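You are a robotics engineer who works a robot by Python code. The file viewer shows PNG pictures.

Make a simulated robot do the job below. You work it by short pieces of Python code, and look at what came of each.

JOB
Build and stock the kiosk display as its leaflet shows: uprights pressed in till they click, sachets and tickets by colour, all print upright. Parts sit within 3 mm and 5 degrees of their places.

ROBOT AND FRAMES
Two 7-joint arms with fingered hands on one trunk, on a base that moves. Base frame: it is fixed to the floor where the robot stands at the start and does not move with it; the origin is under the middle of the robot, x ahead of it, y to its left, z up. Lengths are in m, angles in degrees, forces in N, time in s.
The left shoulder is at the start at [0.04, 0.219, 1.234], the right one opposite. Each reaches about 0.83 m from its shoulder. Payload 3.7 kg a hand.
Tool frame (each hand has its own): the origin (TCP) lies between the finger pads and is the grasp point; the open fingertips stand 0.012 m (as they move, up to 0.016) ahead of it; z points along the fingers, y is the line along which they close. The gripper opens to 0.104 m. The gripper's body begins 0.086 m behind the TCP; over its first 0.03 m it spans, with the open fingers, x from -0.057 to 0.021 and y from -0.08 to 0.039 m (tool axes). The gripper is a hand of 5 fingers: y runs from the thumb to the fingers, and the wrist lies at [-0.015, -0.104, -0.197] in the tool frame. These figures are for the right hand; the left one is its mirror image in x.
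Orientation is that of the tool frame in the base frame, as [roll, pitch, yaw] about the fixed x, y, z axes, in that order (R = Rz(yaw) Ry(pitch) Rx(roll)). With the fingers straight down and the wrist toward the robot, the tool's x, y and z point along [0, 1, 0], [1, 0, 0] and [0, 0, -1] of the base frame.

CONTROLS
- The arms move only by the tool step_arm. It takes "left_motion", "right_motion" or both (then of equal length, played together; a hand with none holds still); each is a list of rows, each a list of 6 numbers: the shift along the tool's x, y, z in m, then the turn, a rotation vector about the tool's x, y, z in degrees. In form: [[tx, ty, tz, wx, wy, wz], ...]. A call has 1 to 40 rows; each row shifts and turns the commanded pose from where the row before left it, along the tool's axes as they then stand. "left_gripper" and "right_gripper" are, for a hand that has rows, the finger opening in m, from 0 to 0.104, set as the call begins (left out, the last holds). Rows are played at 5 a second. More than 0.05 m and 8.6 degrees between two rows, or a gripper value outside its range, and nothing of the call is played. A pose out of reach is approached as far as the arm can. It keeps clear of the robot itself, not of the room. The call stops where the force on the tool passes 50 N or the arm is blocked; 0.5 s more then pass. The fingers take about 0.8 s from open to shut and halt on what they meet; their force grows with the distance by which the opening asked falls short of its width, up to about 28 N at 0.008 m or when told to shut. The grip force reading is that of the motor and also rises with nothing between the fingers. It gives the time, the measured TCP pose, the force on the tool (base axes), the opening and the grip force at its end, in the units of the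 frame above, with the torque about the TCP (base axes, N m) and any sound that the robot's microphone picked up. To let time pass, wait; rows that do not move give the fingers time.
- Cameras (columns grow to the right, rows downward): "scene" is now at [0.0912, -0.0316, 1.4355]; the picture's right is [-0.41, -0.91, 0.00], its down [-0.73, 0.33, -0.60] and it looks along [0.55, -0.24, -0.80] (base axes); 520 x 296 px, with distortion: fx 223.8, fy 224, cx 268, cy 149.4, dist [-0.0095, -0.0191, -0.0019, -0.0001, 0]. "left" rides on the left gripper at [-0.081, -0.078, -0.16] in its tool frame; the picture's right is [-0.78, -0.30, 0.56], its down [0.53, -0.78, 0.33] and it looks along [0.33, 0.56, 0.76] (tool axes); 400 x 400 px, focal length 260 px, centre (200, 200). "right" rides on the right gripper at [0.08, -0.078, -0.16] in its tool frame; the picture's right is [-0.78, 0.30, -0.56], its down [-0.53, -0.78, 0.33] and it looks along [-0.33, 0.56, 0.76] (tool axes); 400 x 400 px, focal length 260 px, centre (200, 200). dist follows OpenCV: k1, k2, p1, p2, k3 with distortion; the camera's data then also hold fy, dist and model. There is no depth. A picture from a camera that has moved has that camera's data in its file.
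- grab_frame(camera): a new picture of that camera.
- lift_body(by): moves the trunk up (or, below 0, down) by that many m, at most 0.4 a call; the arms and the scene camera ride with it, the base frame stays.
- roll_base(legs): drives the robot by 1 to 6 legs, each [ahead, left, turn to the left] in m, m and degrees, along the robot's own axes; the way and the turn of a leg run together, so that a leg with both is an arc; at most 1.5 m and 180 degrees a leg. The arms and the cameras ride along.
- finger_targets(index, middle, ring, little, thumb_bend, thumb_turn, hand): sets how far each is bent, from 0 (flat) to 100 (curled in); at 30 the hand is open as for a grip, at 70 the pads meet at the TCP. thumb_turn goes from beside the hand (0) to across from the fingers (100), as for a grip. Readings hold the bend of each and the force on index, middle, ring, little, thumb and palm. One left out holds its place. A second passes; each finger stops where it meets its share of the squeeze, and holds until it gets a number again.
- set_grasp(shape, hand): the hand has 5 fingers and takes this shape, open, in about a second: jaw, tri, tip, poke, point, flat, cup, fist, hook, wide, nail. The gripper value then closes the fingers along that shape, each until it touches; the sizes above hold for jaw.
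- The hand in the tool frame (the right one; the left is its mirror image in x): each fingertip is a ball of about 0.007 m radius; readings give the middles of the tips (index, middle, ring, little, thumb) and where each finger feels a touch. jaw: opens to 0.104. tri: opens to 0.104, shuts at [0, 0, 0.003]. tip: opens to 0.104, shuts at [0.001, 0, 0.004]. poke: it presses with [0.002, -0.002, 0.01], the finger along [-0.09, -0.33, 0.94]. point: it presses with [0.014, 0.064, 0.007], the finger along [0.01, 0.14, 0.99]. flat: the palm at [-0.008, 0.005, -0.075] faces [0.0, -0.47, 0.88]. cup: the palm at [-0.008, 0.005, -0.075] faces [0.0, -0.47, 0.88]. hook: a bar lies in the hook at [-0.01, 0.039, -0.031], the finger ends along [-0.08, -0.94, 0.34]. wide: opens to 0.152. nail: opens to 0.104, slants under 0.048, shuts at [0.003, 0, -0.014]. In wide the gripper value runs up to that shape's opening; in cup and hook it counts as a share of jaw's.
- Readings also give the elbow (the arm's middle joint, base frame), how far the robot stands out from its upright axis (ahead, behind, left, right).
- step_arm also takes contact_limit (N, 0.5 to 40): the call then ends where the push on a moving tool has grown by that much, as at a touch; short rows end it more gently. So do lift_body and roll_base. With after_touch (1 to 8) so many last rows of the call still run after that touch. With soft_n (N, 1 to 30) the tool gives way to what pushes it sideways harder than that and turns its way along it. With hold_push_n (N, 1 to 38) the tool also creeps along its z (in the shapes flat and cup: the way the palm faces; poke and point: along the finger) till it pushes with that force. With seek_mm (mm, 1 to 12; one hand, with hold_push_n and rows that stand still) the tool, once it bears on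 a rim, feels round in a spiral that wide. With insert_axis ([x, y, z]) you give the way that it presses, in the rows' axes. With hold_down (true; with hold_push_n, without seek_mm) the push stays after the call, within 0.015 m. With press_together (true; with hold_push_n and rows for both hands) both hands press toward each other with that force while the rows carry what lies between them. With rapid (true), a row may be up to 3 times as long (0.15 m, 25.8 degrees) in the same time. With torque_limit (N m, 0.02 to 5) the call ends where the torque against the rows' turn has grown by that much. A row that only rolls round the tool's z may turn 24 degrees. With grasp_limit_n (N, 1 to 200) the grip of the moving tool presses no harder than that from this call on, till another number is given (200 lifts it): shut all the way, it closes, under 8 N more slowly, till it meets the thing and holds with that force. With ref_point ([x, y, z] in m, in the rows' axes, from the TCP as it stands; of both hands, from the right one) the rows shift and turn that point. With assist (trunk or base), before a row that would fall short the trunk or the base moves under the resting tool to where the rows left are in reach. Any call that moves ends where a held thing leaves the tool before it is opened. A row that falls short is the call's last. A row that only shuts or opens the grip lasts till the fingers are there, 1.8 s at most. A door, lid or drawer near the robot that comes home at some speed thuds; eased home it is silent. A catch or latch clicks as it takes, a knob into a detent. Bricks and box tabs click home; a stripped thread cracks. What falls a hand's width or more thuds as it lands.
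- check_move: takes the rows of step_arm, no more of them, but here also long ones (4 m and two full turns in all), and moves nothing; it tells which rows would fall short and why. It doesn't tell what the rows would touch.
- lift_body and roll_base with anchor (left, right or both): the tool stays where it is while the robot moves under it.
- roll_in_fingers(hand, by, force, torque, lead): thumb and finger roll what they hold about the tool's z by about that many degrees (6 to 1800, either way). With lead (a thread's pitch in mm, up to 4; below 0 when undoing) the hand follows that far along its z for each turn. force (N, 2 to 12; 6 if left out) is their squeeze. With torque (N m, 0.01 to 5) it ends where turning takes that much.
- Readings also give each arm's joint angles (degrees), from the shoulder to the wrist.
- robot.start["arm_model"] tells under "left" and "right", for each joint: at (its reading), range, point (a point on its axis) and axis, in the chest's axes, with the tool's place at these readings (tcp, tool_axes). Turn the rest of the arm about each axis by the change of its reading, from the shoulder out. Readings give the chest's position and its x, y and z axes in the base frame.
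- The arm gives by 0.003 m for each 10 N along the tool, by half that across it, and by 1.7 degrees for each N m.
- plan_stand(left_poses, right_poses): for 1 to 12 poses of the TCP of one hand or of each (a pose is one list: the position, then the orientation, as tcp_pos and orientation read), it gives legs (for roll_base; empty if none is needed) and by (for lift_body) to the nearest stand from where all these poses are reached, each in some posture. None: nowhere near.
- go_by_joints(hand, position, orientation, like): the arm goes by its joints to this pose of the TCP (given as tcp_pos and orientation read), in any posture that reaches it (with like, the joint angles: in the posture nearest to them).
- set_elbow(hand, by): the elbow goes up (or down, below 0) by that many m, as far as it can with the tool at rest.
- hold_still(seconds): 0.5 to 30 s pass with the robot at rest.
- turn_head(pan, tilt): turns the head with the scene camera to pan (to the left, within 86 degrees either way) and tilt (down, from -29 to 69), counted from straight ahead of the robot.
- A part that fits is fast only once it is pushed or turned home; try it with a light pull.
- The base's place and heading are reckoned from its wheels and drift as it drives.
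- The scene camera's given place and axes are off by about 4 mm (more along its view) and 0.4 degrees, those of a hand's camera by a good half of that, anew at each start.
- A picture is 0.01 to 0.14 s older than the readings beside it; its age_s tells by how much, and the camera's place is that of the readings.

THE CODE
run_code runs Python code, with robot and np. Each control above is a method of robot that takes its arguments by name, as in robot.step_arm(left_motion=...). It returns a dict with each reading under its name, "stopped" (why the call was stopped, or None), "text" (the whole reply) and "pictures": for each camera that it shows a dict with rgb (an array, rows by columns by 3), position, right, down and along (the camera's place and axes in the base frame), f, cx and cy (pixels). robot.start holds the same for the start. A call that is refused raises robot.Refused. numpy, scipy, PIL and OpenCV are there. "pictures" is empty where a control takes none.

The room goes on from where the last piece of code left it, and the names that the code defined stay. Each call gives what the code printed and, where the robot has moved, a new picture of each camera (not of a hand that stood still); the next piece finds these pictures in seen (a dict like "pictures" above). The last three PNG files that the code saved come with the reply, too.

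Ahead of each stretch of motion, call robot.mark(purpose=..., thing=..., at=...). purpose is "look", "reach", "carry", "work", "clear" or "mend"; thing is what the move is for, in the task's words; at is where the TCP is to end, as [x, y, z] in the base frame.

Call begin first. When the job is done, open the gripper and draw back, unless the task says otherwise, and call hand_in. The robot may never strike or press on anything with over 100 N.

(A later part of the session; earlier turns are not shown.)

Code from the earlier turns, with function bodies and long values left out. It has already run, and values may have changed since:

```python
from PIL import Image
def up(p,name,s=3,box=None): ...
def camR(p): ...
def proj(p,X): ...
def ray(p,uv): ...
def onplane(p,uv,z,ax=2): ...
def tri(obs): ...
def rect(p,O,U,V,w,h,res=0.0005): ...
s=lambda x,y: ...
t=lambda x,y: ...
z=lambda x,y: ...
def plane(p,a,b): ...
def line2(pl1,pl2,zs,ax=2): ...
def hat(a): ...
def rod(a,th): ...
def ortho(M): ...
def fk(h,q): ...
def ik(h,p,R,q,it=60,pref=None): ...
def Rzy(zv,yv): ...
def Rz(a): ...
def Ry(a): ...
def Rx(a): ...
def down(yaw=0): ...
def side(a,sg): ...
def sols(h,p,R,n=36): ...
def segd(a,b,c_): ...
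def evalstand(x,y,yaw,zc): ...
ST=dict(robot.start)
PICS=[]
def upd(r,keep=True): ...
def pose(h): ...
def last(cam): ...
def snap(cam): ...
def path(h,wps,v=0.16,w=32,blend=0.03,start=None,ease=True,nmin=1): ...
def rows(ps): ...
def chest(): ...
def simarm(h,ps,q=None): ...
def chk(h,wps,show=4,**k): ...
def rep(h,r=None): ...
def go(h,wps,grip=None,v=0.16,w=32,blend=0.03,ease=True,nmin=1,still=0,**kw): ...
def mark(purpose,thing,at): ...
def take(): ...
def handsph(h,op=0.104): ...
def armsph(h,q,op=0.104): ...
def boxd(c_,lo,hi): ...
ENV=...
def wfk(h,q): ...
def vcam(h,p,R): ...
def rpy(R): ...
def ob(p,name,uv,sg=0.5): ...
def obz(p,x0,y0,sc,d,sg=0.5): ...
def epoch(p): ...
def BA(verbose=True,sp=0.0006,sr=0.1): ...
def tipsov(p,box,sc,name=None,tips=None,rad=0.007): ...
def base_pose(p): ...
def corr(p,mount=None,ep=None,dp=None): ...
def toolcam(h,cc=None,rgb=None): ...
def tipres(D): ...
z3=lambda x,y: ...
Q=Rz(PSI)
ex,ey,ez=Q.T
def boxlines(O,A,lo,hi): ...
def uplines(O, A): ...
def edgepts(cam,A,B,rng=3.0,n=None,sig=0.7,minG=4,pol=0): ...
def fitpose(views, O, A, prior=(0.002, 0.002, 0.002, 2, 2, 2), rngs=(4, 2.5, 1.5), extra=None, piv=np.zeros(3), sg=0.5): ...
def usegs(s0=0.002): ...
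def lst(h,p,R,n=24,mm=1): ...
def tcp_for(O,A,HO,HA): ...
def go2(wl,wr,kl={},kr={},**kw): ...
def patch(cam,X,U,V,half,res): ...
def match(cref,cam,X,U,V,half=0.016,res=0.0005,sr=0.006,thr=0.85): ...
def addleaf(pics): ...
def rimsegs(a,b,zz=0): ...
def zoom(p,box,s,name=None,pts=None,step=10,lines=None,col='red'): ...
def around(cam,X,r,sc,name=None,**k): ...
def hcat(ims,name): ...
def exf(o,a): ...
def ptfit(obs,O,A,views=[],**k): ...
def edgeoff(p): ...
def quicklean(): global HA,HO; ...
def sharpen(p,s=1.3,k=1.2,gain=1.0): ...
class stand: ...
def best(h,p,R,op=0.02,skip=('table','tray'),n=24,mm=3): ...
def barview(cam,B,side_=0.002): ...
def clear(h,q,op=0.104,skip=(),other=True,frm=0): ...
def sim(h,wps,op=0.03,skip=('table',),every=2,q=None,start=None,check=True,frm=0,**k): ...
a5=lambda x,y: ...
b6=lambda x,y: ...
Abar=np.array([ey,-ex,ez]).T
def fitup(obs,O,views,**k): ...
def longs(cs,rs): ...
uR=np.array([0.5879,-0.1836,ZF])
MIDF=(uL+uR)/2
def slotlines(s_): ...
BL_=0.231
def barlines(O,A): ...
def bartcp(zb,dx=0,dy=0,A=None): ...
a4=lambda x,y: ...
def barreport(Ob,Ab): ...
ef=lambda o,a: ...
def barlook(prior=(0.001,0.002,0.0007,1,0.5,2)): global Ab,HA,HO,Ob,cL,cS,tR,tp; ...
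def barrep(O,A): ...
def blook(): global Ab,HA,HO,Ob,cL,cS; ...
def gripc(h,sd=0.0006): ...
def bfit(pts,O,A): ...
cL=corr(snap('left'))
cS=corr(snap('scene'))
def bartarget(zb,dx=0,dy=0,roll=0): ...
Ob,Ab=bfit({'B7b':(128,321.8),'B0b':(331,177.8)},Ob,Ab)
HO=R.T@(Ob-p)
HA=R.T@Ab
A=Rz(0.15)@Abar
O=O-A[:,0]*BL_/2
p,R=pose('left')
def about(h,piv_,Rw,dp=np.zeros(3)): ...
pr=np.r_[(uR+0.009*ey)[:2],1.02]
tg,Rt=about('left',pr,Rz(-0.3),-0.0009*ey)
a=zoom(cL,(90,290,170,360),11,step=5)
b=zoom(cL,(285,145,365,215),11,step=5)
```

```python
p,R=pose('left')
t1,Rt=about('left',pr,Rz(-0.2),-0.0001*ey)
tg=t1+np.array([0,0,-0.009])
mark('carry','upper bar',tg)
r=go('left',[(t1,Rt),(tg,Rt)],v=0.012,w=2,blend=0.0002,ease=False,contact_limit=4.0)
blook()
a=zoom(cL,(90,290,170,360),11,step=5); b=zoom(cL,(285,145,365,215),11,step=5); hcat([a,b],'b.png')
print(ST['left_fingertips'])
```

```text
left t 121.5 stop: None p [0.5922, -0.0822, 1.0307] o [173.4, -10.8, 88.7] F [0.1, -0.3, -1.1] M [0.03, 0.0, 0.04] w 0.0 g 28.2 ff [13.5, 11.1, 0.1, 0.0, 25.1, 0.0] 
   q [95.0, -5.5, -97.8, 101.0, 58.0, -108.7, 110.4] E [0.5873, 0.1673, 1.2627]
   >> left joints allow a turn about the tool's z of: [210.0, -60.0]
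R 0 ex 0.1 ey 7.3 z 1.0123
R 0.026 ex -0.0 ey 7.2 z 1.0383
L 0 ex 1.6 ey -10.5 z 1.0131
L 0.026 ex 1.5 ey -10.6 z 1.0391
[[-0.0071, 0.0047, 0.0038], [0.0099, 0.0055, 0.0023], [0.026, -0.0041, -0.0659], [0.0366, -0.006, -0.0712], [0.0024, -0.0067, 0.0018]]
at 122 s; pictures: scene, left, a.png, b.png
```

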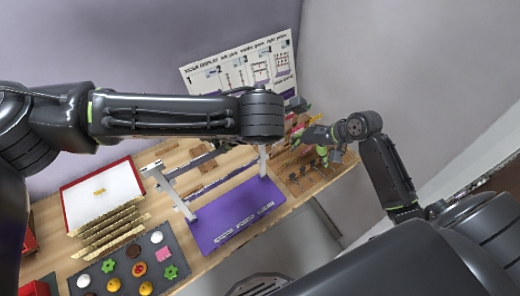

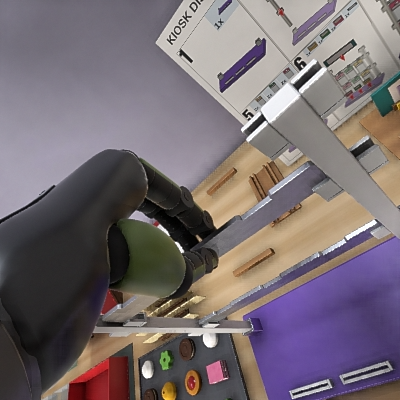

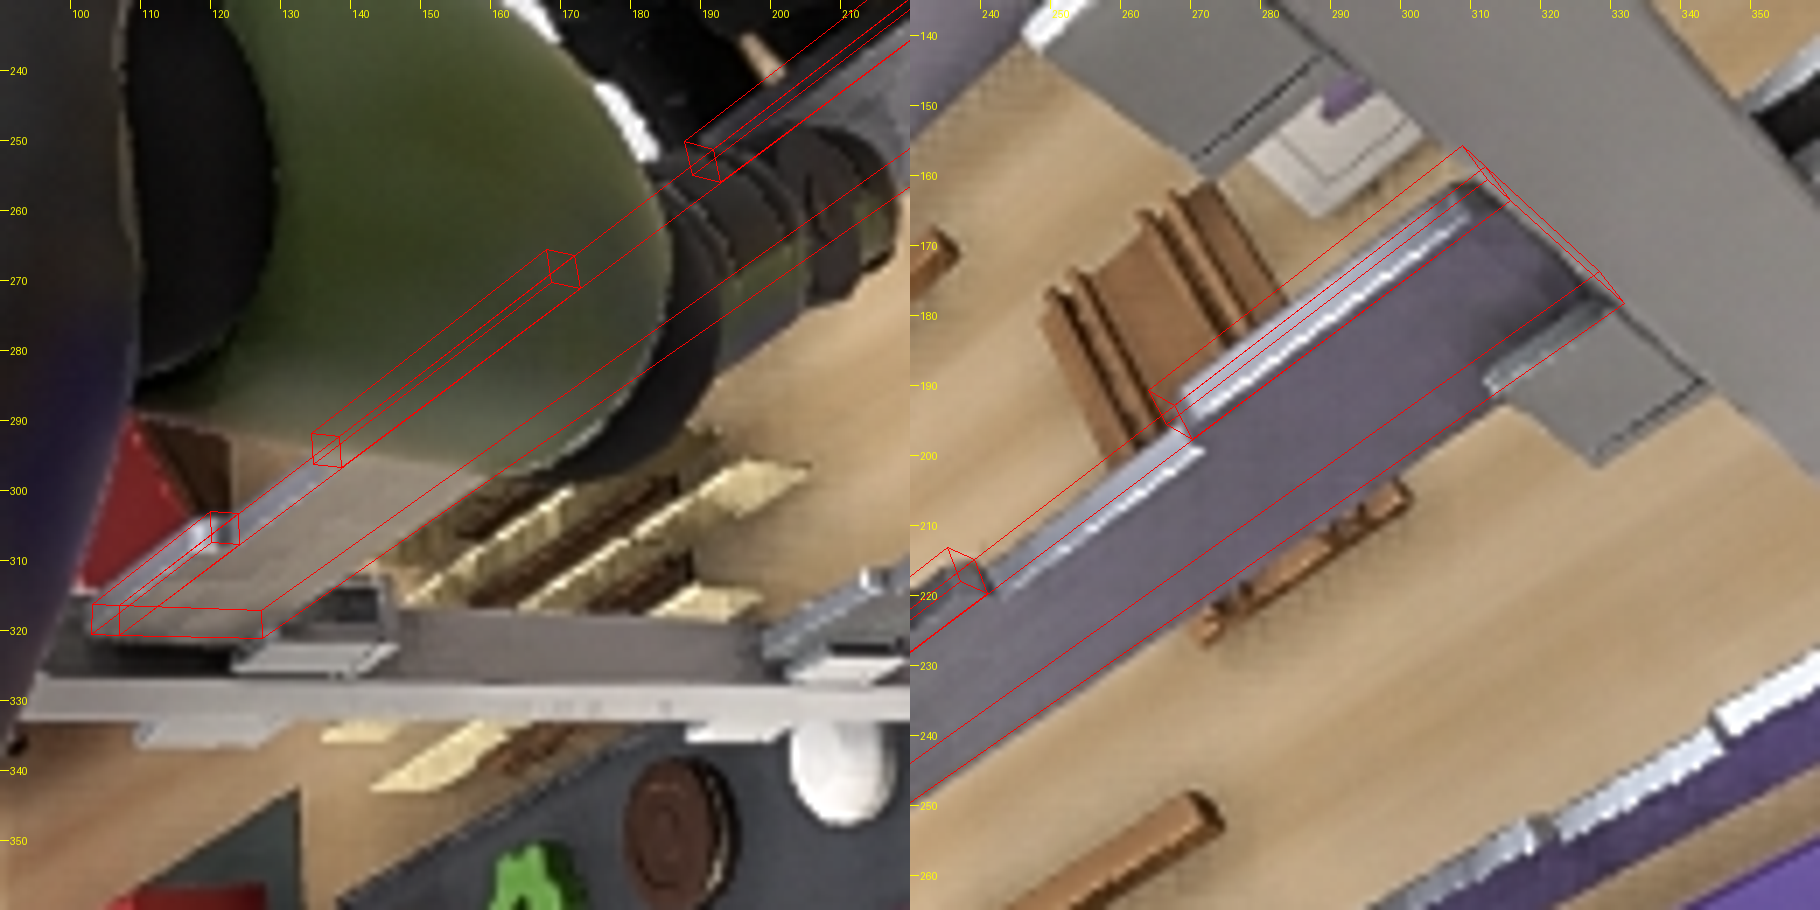

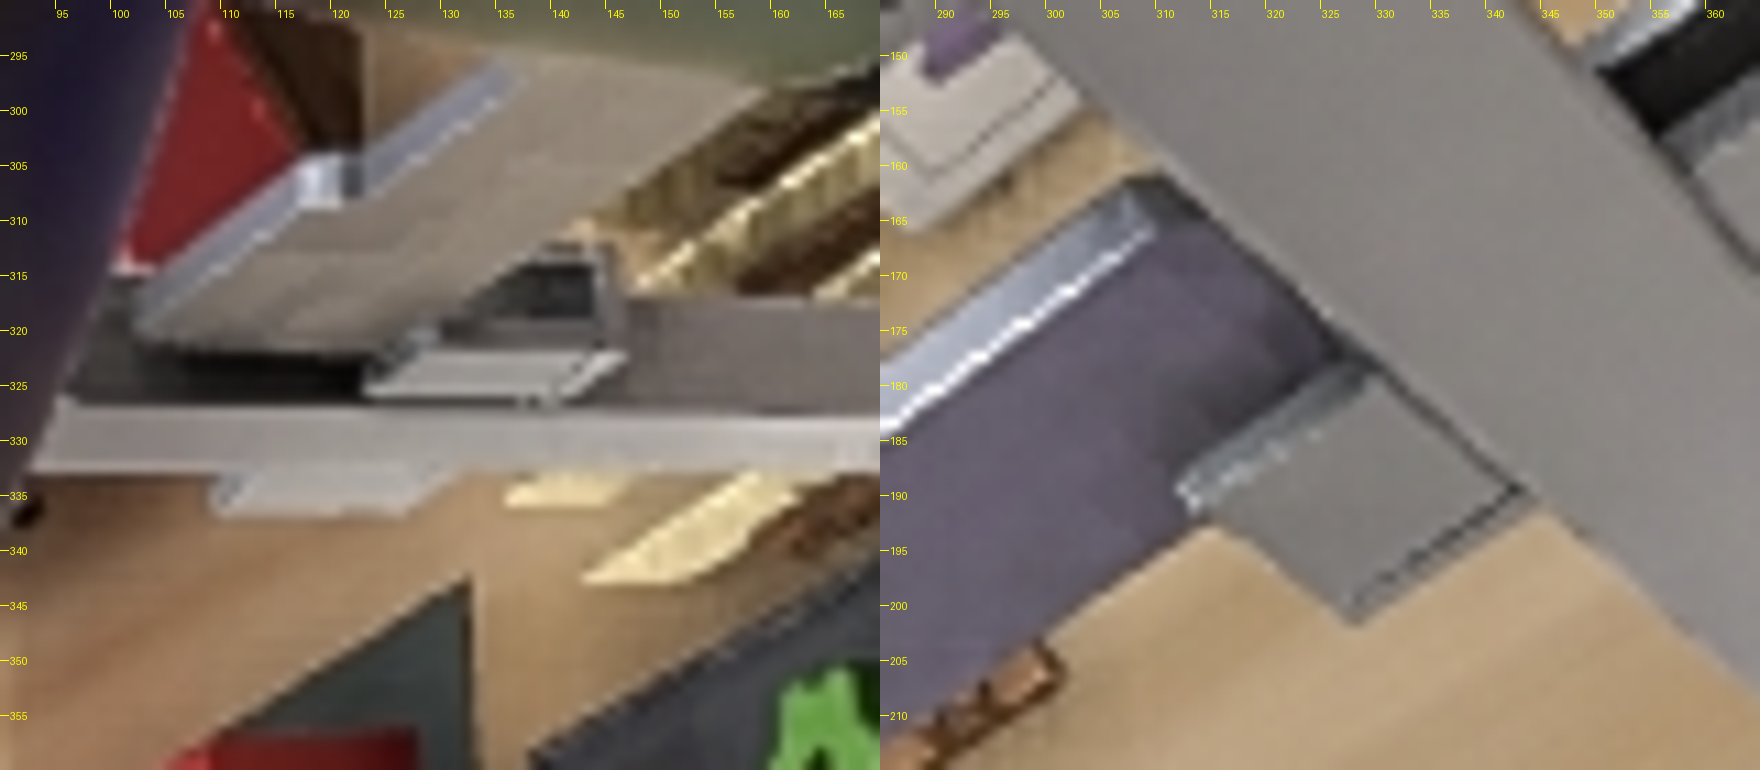

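```python
p,R=pose('left')
tg=p+np.array([0,0,-0.0145])
mark('carry','upper bar',tg)
r=go('left',[(tg,R)],v=0.015,w=2,ease=False,contact_limit=4.5)
blook()
a=zoom(cL,(80,290,160,360),11,step=5); b=zoom(cL,(275,140,355,210),11,step=5); hcat([a,b],'b.png')
zoom(cS,(140,135,280,215),10,'a.png',step=5)
print(ST['left_fingertips'])
```

```text
left t 123.4 stop: stopped in row 5 (left hand): the force on the tool changed by as much as was asked; the commanded pose now lies on the row's line, as far along as the tool got p [0.5929, -0.0824, 1.0186] o [173.6, -10.7, 88.7] F [-1.6, -0.5, -1.3] M [-0.03, -0.01, 0.02] w 0.0 g 27.8 ff [13.4, 10.8, 0.1, 0.0, 25.9, 0.0] 
   q [93.6, -5.7, -99.0, 100.7, 56.7, -108.1, 110.9] E [0.5856, 0.1665, 1.2531]
   >> left joints allow a turn about the tool's z of: [210.0, -50.0]
   >> stopped in row 5 (left hand): the force on the tool changed by as much as was asked; the commanded pose now lies on the row's line, as far along as the tool got
R 0 ex 0.8 ey 7.1 z 1.0004
R 0.026 ex 0.8 ey 7.1 z 1.0264
L 0 ex 2.2 ey -10.7 z 1.0007
L 0.026 ex 2.2 ey -10.7 z 1.0267
[[-0.0071, 0.0047, 0.0038], [0.0099, 0.0055, 0.0023], [0.026, -0.0041, -0.0659], [0.0366, -0.006, -0.0712], [0.0022, -0.0073, 0.003]]
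at 123 s; pictures: scene, left, b.png, a.png
```

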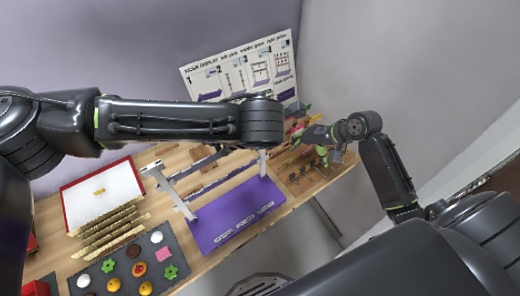

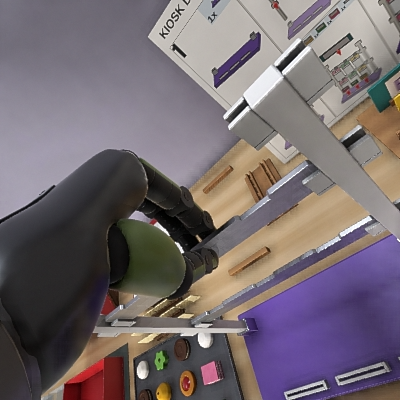

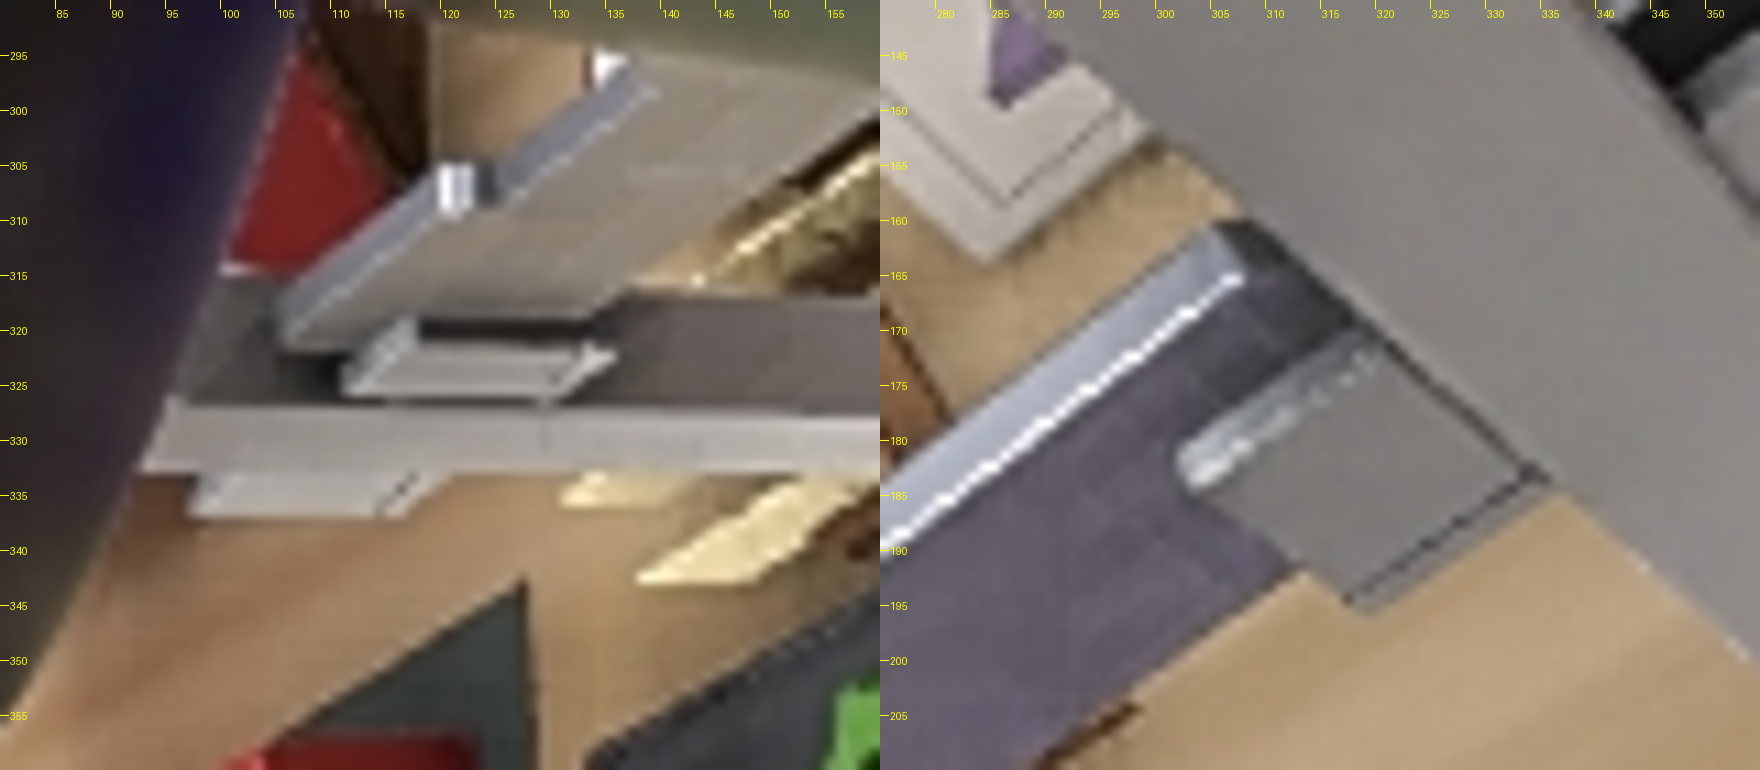

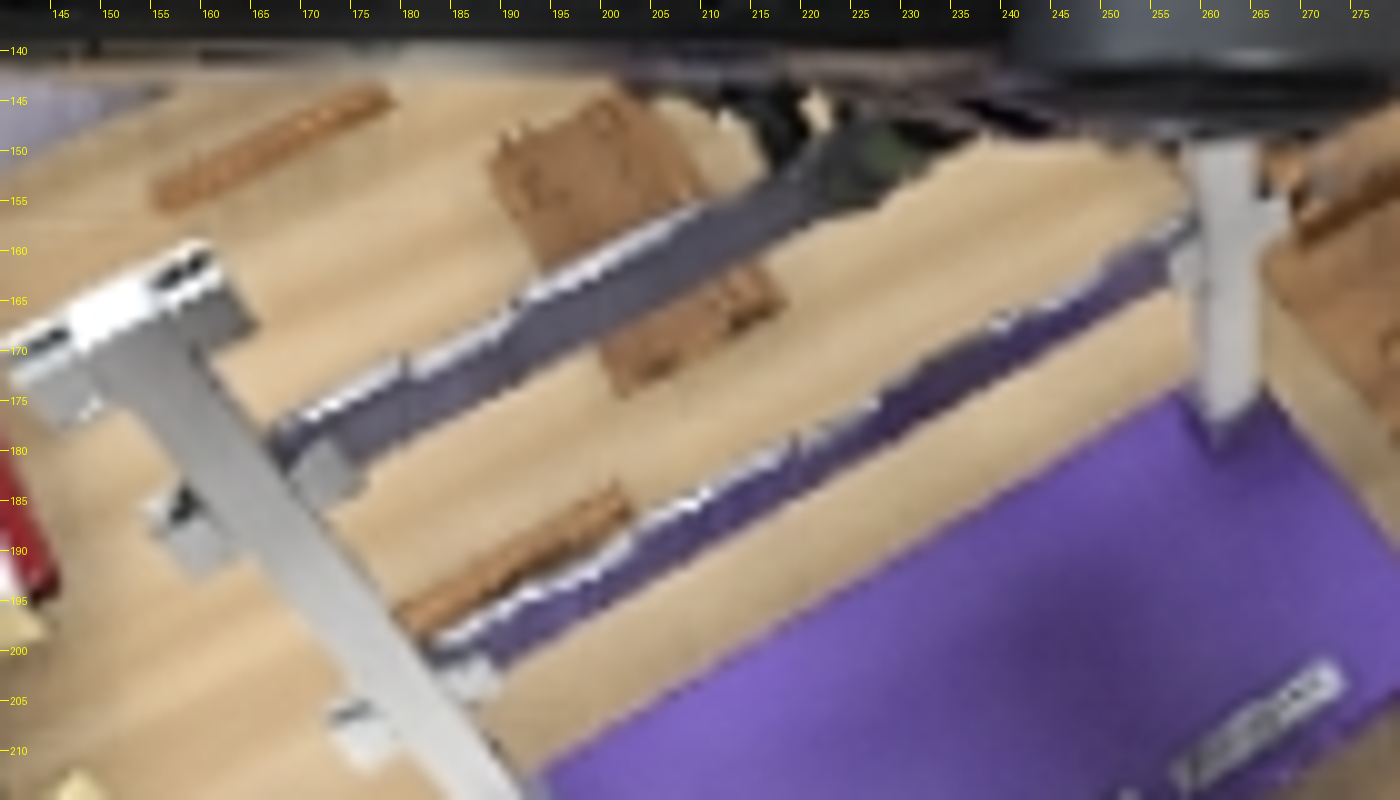

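```python
H1=np.array([0.529,-0.2597,0.795])
cands=[]
for p_ in PICS:
    c=corr(p_); d=(H1-c['position'])@c['along']
    if d<0.05: continue
    uv=proj(c,H1); w=c['rgb'].shape[1]; h_=c['rgb'].shape[0]
    if 10<uv[0]<w-10 and 10<uv[1]<h_-10: cands.append((round(d,3),p_['id'],p_['cam'],uv.round(),c['position'].round(3),epoch(p_)))
for c in sorted(cands,key=lambda x:x[0])[:25]: print(c)
pR=snap('right'); zoom(corr(pR),(0,0,400,400),3,'a.png',step=20)
```

```text
(np.float64(0.161), 27, 'left', array([274.,  12.]), array([ 0.435, -0.088,  0.852]), 1)
(np.float64(0.223), 28, 'right', array([114., 205.]), array([ 0.429, -0.272,  1.007]), 1)
(np.float64(0.223), 54, 'right', array([115., 206.]), array([ 0.429, -0.272,  1.007]), 1)
(np.float64(0.223), 56, 'right', array([114., 205.]), array([ 0.429, -0.272,  1.007]), 1)
(np.float64(0.223), 57, 'right', array([114., 205.]), array([ 0.429, -0.272,  1.007]), 1)
(np.float64(0.223), 58, 'right', array([114., 205.]), array([ 0.429, -0.272,  1.007]), 1)
(np.float64(0.223), 59, 'right', array([114., 205.]), array([ 0.429, -0.272,  1.007]), 1)
(np.float64(0.223), 60, 'right', array([114., 205.]), array([ 0.429, -0.272,  1.007]), 1)
(np.float64(0.223), 61, 'right', array([114., 205.]), array([ 0.429, -0.272,  1.007]), 1)
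(np.float64(0.224), 21, 'right', array([114., 205.]), array([ 0.428, -0.272,  1.008]), 1)
(np.float64(0.224), 24, 'right', array([114., 205.]), array([ 0.428, -0.272,  1.008]), 1)
(np.float64(0.224), 26, 'right', array([114., 205.]), array([ 0.428, -0.272,  1.008]), 1)
(np.float64(0.224), 30, 'right', array([115., 206.]), array([ 0.429, -0.271,  1.008]), 1)
(np.float64(0.224), 33, 'right', array([114., 206.]), array([ 0.429, -0.272,  1.008]), 1)
(np.float64(0.224), 36, 'right', array([115., 206.]), array([ 0.429, -0.271,  1.008]), 1)
(np.float64(0.224), 38, 'right', array([115., 206.]), array([ 0.429, -0.271,  1.008]), 1)
(np.float64(0.224), 41, 'right', array([115., 206.]), array([ 0.429, -0.271,  1.008]), 1)
(np.float64(0.224), 50, 'right', array([115., 206.]), array([ 0.429, -0.271,  1.008]), 1)
(np.float64(0.226), 63, 'right', array([112., 208.]), array([ 0.43 , -0.272,  1.011]), 1)
(np.float64(0.226), 68, 'right', array([112., 208.]), array([ 0.43 , -0.272,  1.011]), 1)
(np.float64(0.226), 70, 'right', array([112., 207.]), array([ 0.429, -0.272,  1.011]), 1)
(np.float64(0.226), 75, 'right', array([112., 206.]), array([ 0.429, -0.273,  1.011]), 1)
(np.float64(0.226), 77, 'right', array([112., 206.]), array([ 0.429, -0.273,  1.011]), 1)
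(np.float64(0.227), 83, 'right', array([112., 208.]), array([ 0.429, -0.272,  1.013]), 1)
(np.float64(0.327), 7, 'right', array([137., 257.]), array([ 0.448, -0.152,  1.111]), 1)
at 123 s; pictures: a.png
```

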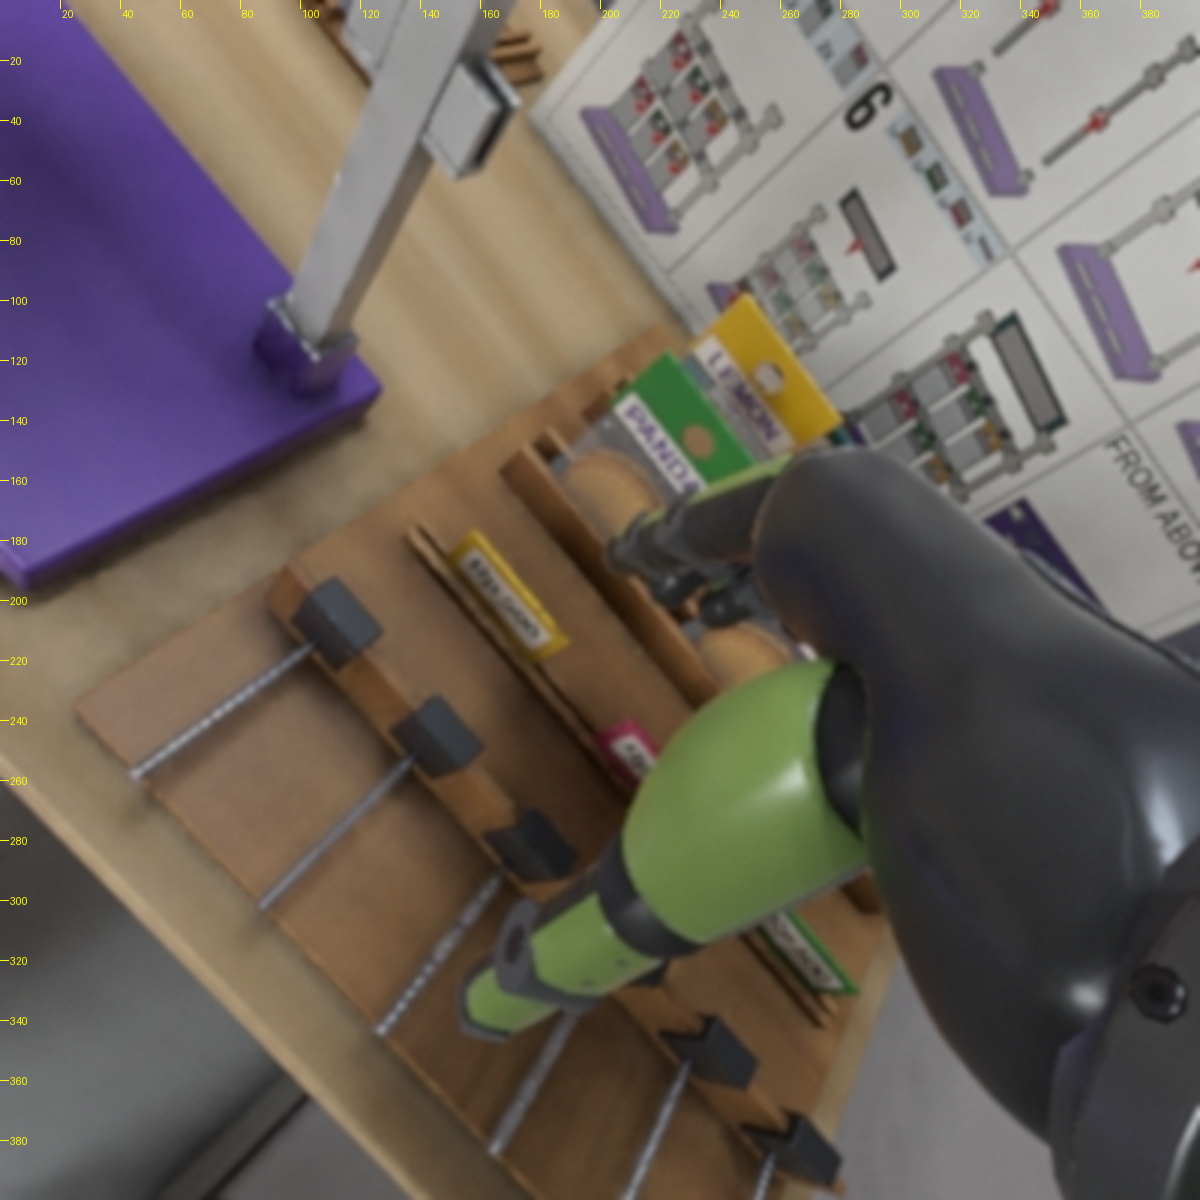

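```python
P={p_['id']:p_ for p_ in PICS}
a=zoom(corr(P[27]),(235,0,335,70),12,step=10); a.save('a.png')
avg=dict(corr(P[54])); avg['rgb']=np.mean([P[i]['rgb'].astype(float) for i in (54,56,57,58,59,60,61)],0).astype(np.uint8)
im=zoom(avg,(80,180,300,400),6,step=10); im.save('b.png')
for c in sorted(cands,key=lambda x:x[0]):
    if c[2]=='left': print(c)
```

```text
(np.float64(0.161), 27, 'left', array([274.,  12.]), array([ 0.435, -0.088,  0.852]), 1)
at 123 s; pictures: a.png, b.png
```

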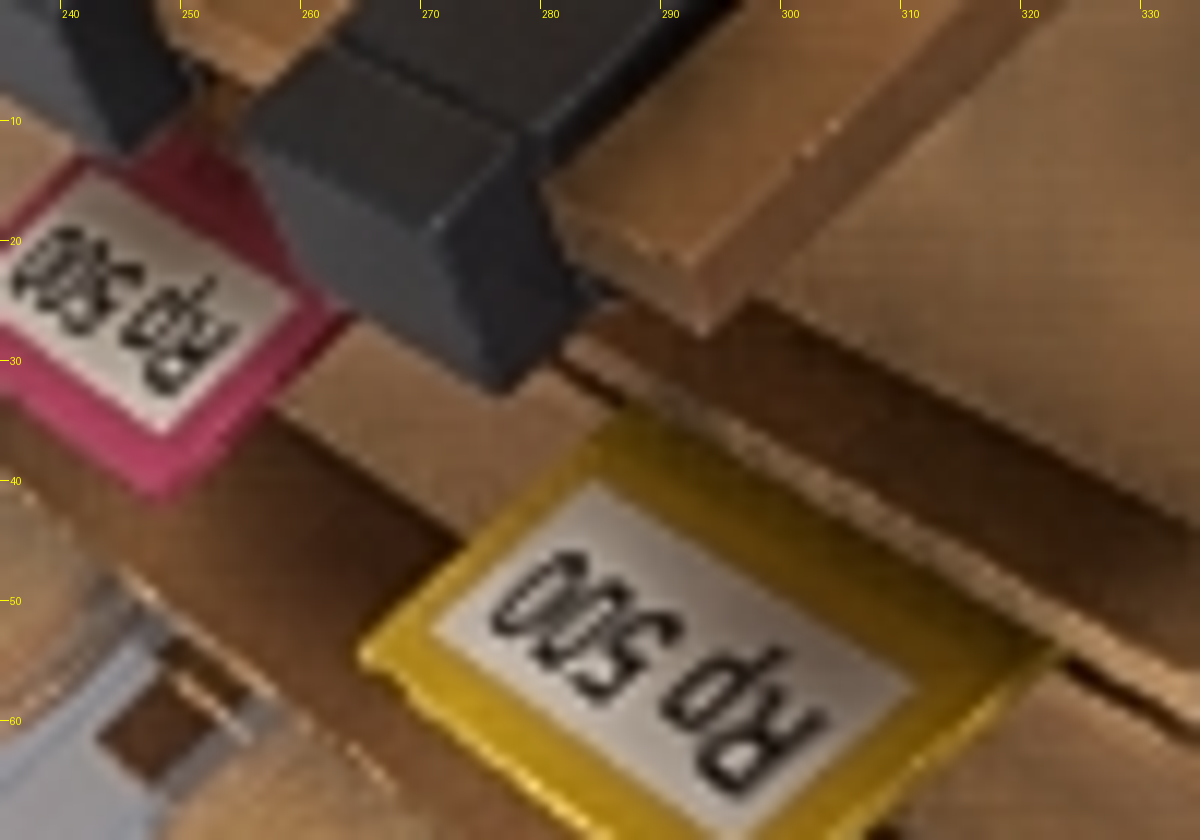

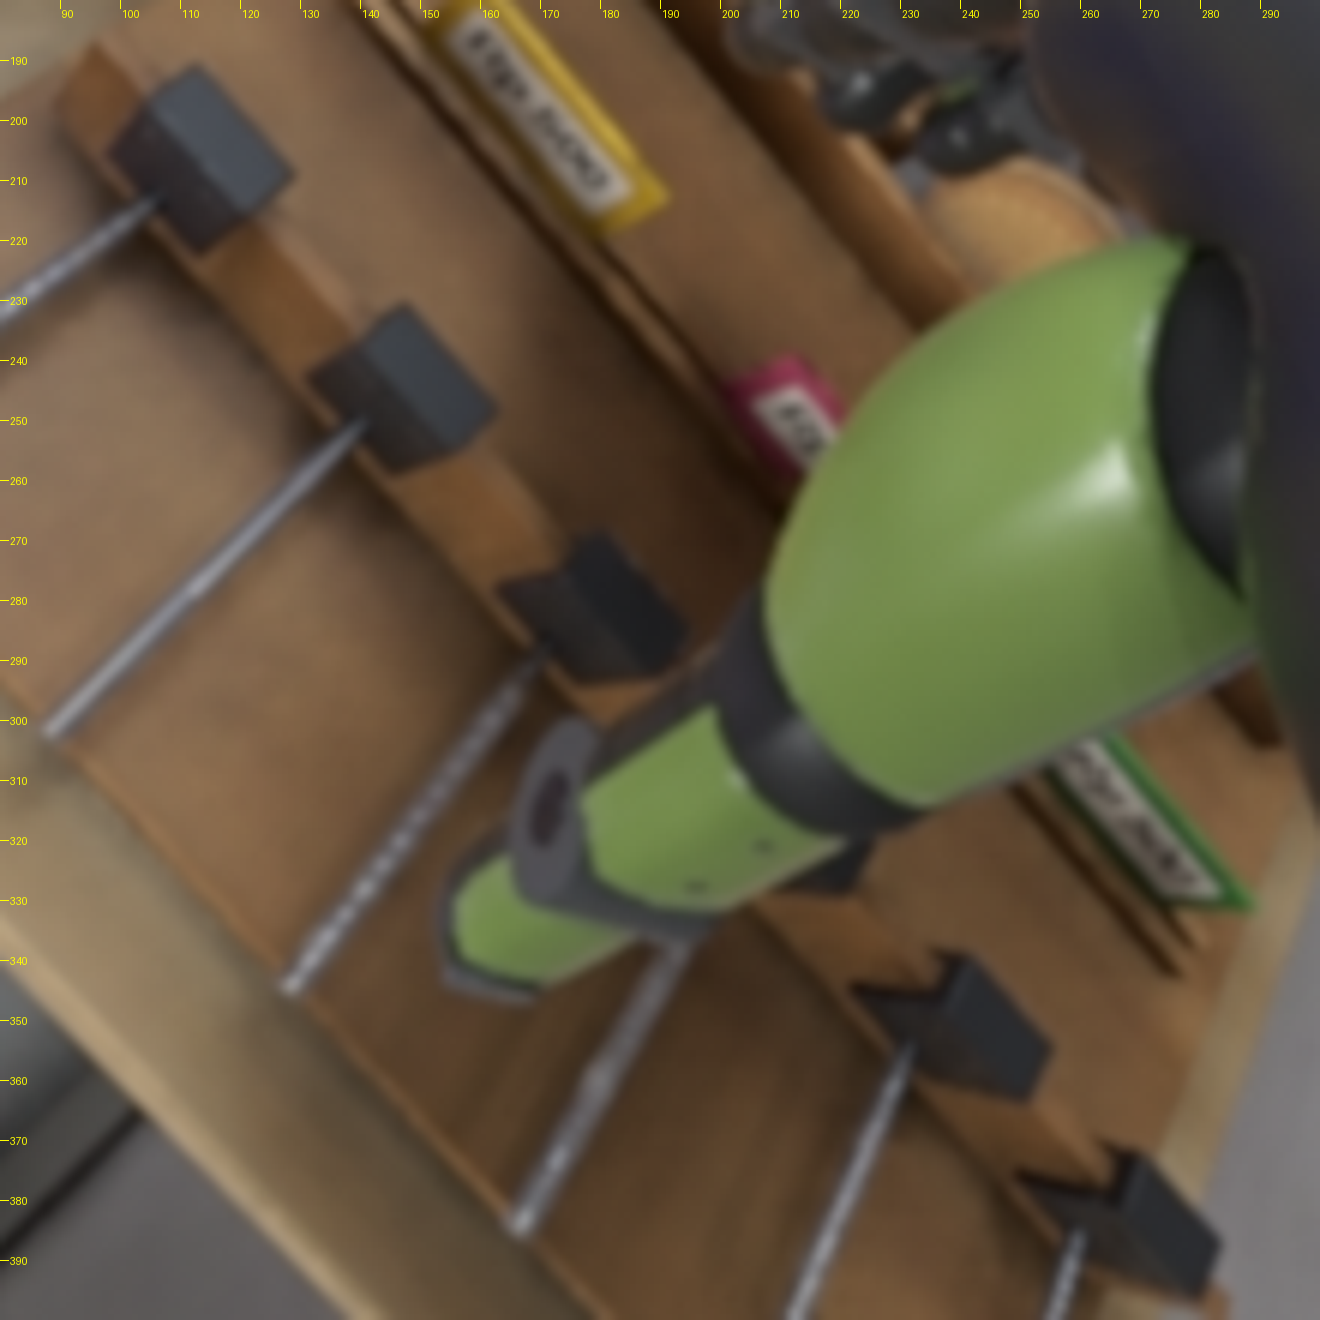

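```python
c27=corr(P[27]); cR=avg
def onpl(p,uv,X0,N):
    d=ray(p,uv); return p['position']+d*((X0-p['position'])@N)/(d@N)
for nm,u1,u2 in (('front-left top',(271.3,19.0),(104,199)),('back-left top',(276.8,33.2),(112.5,190.3)),('front-right top',(255,10),(119.5,217.5))):
    print(nm,tri([(c27,u1),(cR,u2)]))
X0=tri([(c27,(271.3,19.0)),(cR,(104,199))])[0]
for nm,uv in (('cap front bottom',(277.8,11)),('cap back bottom',(283.3,26.5)),('lip',(286,24.8)),('plate back',(280.5,13.5))):
    X=onpl(c27,uv,X0,ey); print(nm,((X-X0)@Q*1e3).round(1))
for nm,uv in (('rail top front at hook',(280.5,14.8)),('rail top back at hook',(283,21.5))):
    X=onpl(c27,uv,X0,ey); print(nm,((X-X0)@Q*1e3).round(1))
print(tri([(c27,(291.8,22.3)),(cR,(94.5,188.5))]))
im=Image.fromarray(np.clip(P[27]['rgb'].astype(float)**0.6*12,0,255).astype(np.uint8))
g=dict(c27); g['rgb']=np.array(im); zoom(g,(250,0,310,45),20,'a.png',step=5)
# leaflet hook pictures
for p_ in PICS:
    if p_['cam']=='left' and epoch(p_)==1:
        c=corr(p_); X=np.array([0.88,-0.50,1.0]); d=(X-c['position'])@c['along']; uv=proj(c,X)
        if d>0 and 0<uv[0]<400 and 0<uv[1]<400: print(p_['id'],round(d,2),uv.round())
```

```text
front-left top (array([ 0.5245, -0.2502,  0.8009]), [array([-0.26, -2.  ]), array([ 0.63, -1.08])])
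back-left top (array([ 0.5341, -0.2491,  0.8019]), [array([-0.04, -0.46]), array([ 0.14, -0.26])])
front-right top (array([ 0.523 , -0.2698,  0.8013]), [array([-0.33, -1.9 ]), array([ 0.65, -1.09])])
cap front bottom [ 0.3  0.  -4.7]
cap back bottom [10.5 -0.  -4.3]
lip [11.   0.  -6.1]
plate back [ 2.7  0.  -5.5]
rail top front at hook [ 3.3  0.  -5.3]
rail top back at hook [ 7.8  0.  -5.2]
(array([ 0.5275, -0.2378,  0.7956]), [array([-0.25, -2.79]), array([ 0.79, -1.41])])
13 0.54 [38. 20.]
22 0.6 [224. 165.]
25 0.62 [222. 187.]
27 0.62 [211. 191.]
31 0.67 [ 86. 121.]
37 0.77 [196. 127.]
39 0.77 [186. 128.]
42 0.77 [186. 128.]
43 0.77 [186. 128.]
45 0.77 [186. 128.]
46 0.77 [186. 128.]
47 0.77 [186. 128.]
48 0.75 [188. 114.]
51 0.75 [188. 114.]
52 0.75 [185. 113.]
55 0.76 [177. 123.]
at 123 s; pictures: a.png
```

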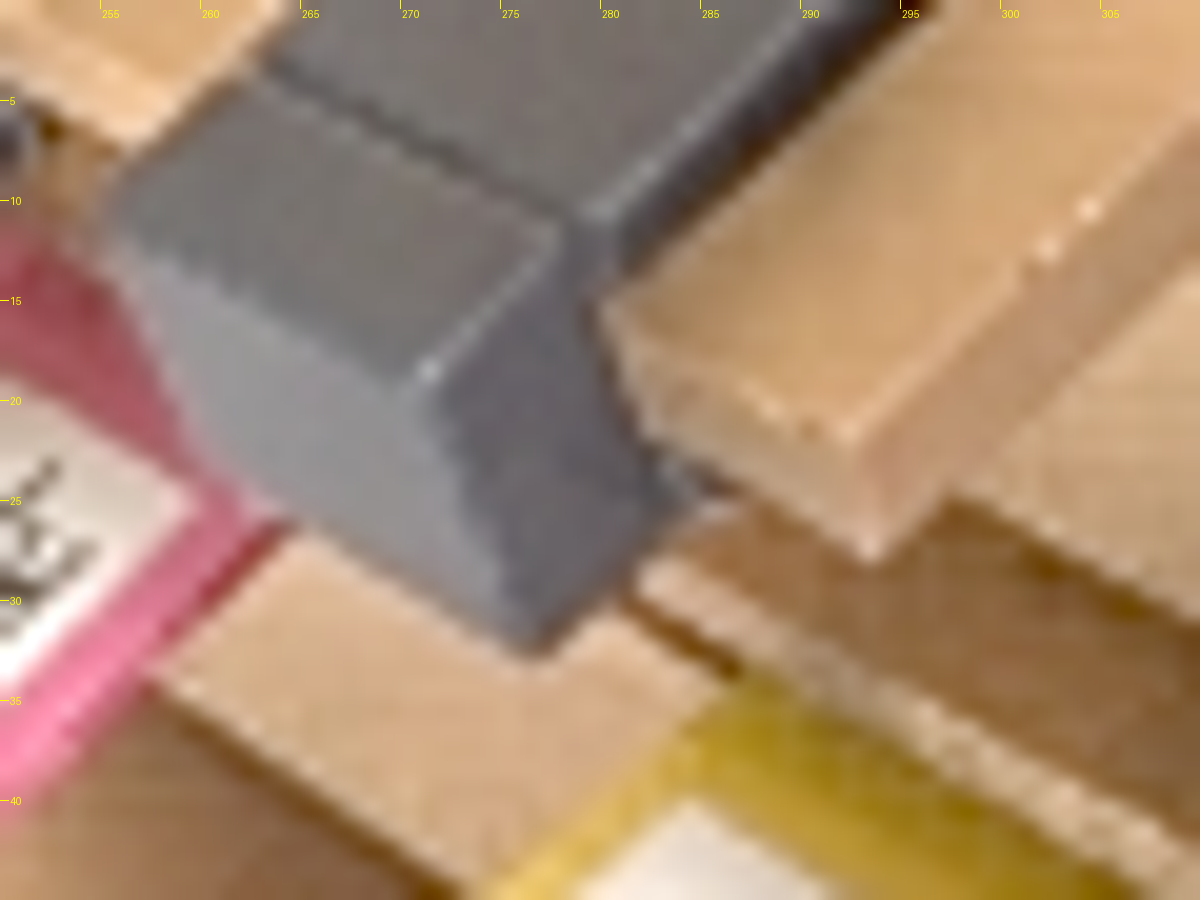

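```python
ENV['barU']=(np.array([0.586,-0.175,1.0005]),np.array([0.599,0.057,1.0265]))
ENV['barL']=(np.array([0.586,-0.175,0.8905]),np.array([0.599,0.057,0.9165]))
ENV['dbase']=(np.array([0.485,-0.21,0.76]),np.array([0.61,0.09,0.778]))
NOT={c:np.r_[MIDF[:2],0]+0.072*k*ey for c,k in (('L',1),('M',0),('R',-1))}
Rpeg=Q@Rx(-30)@side(35,1)
print(Rpeg, rpy(Rpeg))
HK=[np.array([0.529,-0.2597,0.801])-0.045*i*ey for i in range(6)]
gp=lambda i: HK[i]-0.023*ex+np.array([0,0,-0.018])
pl=lambda c,z: NOT[c]+np.array([0,0,z+0.005])-0.023*ex+np.array([0,0,-0.018])
q,st=sim('right',[(gp(0)+[0,0,0.04],Rpeg),(gp(0),Rpeg)],every=4,skip=('table','tray'))
q2,st2=sim('right',[(gp(0)+[0,0,0.05],Rpeg),(np.array([0.52,-0.2,0.9]),Rpeg),(pl('L',0.9125)+[-0.03,0,0.03],Rpeg),(pl('L',0.9125),Rpeg)],q=q,start=st,every=3,skip=('table','tray'))
```

```text
[[-0.8296  0.0332  0.5574]
 [-0.2551  0.8654 -0.4313]
 [-0.4967 -0.5    -0.7094]] [-144.82326222479833, 29.784009840891972, -162.90465726466877]
18 rows: every row is in reach
   [ 0.53  -0.324  0.852] [ -2  27  14 110  49 -81 -31] e0.000 E [ 0.17 -0.29  0.95] (0.03, 'post:27')
   [ 0.525 -0.311  0.847] [ -4  30   9 113  49 -79 -43] e0.000 E [ 0.16 -0.3   0.96] (0.033, 'post:26')
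   [ 0.518 -0.293  0.838] [ -7  34   2 117  48 -75 -60] e0.000 E [ 0.14 -0.31  0.97] (0.034, 'post:32')
   [ 0.512 -0.275  0.83 ] [ -9  39  -6 121  44 -71 -76] e0.000 E [ 0.13 -0.33  0.99] (0.017, 'post:32')
   [ 0.506 -0.259  0.808] [-11  42 -15 122  38 -65 -90] e0.000 E [ 0.12 -0.34  1.  ] (0.006, 'post:32')
   [ 0.506 -0.259  0.783] [-11  41 -16 118  37 -62 -92] e0.000 E [ 0.12 -0.33  0.99] (-0.007, 'dbase:1')
   [ 0.506 -0.259  0.783] [-11  41 -16 118  37 -62 -92] e0.000 E [ 0.12 -0.33  0.99] (-0.007, 'dbase:1')
   [ 0.507 -0.253  0.837] [ -9  43 -14 126  39 -70 -87] e0.000 E [ 0.13 -0.34  1.  ] (0.001, 'post:32')
   [ 0.521 -0.188  0.9  ] [  4  35 -22 136  34 -89 -76] e0.000 E [ 0.19 -0.32  0.97] (0.007, 'other')
   [ 0.531 -0.094  0.915] [  13   20  -38  135   19 -101  -68] e0.000 E [ 0.25 -0.25  0.94] (-0.02, 'other')
   [ 0.541 -0.     0.927] [  18    5  -52  128    8 -107  -62] e0.000 E [ 0.3  -0.18  0.94] (-0.0, 'other')
   [0.572 0.014 0.9  ] [  19    4  -52  119    8 -100  -63] e0.000 E [ 0.31 -0.17  0.94] (-0.014, 'upL:10')
at 123 s; pictures: scene
```

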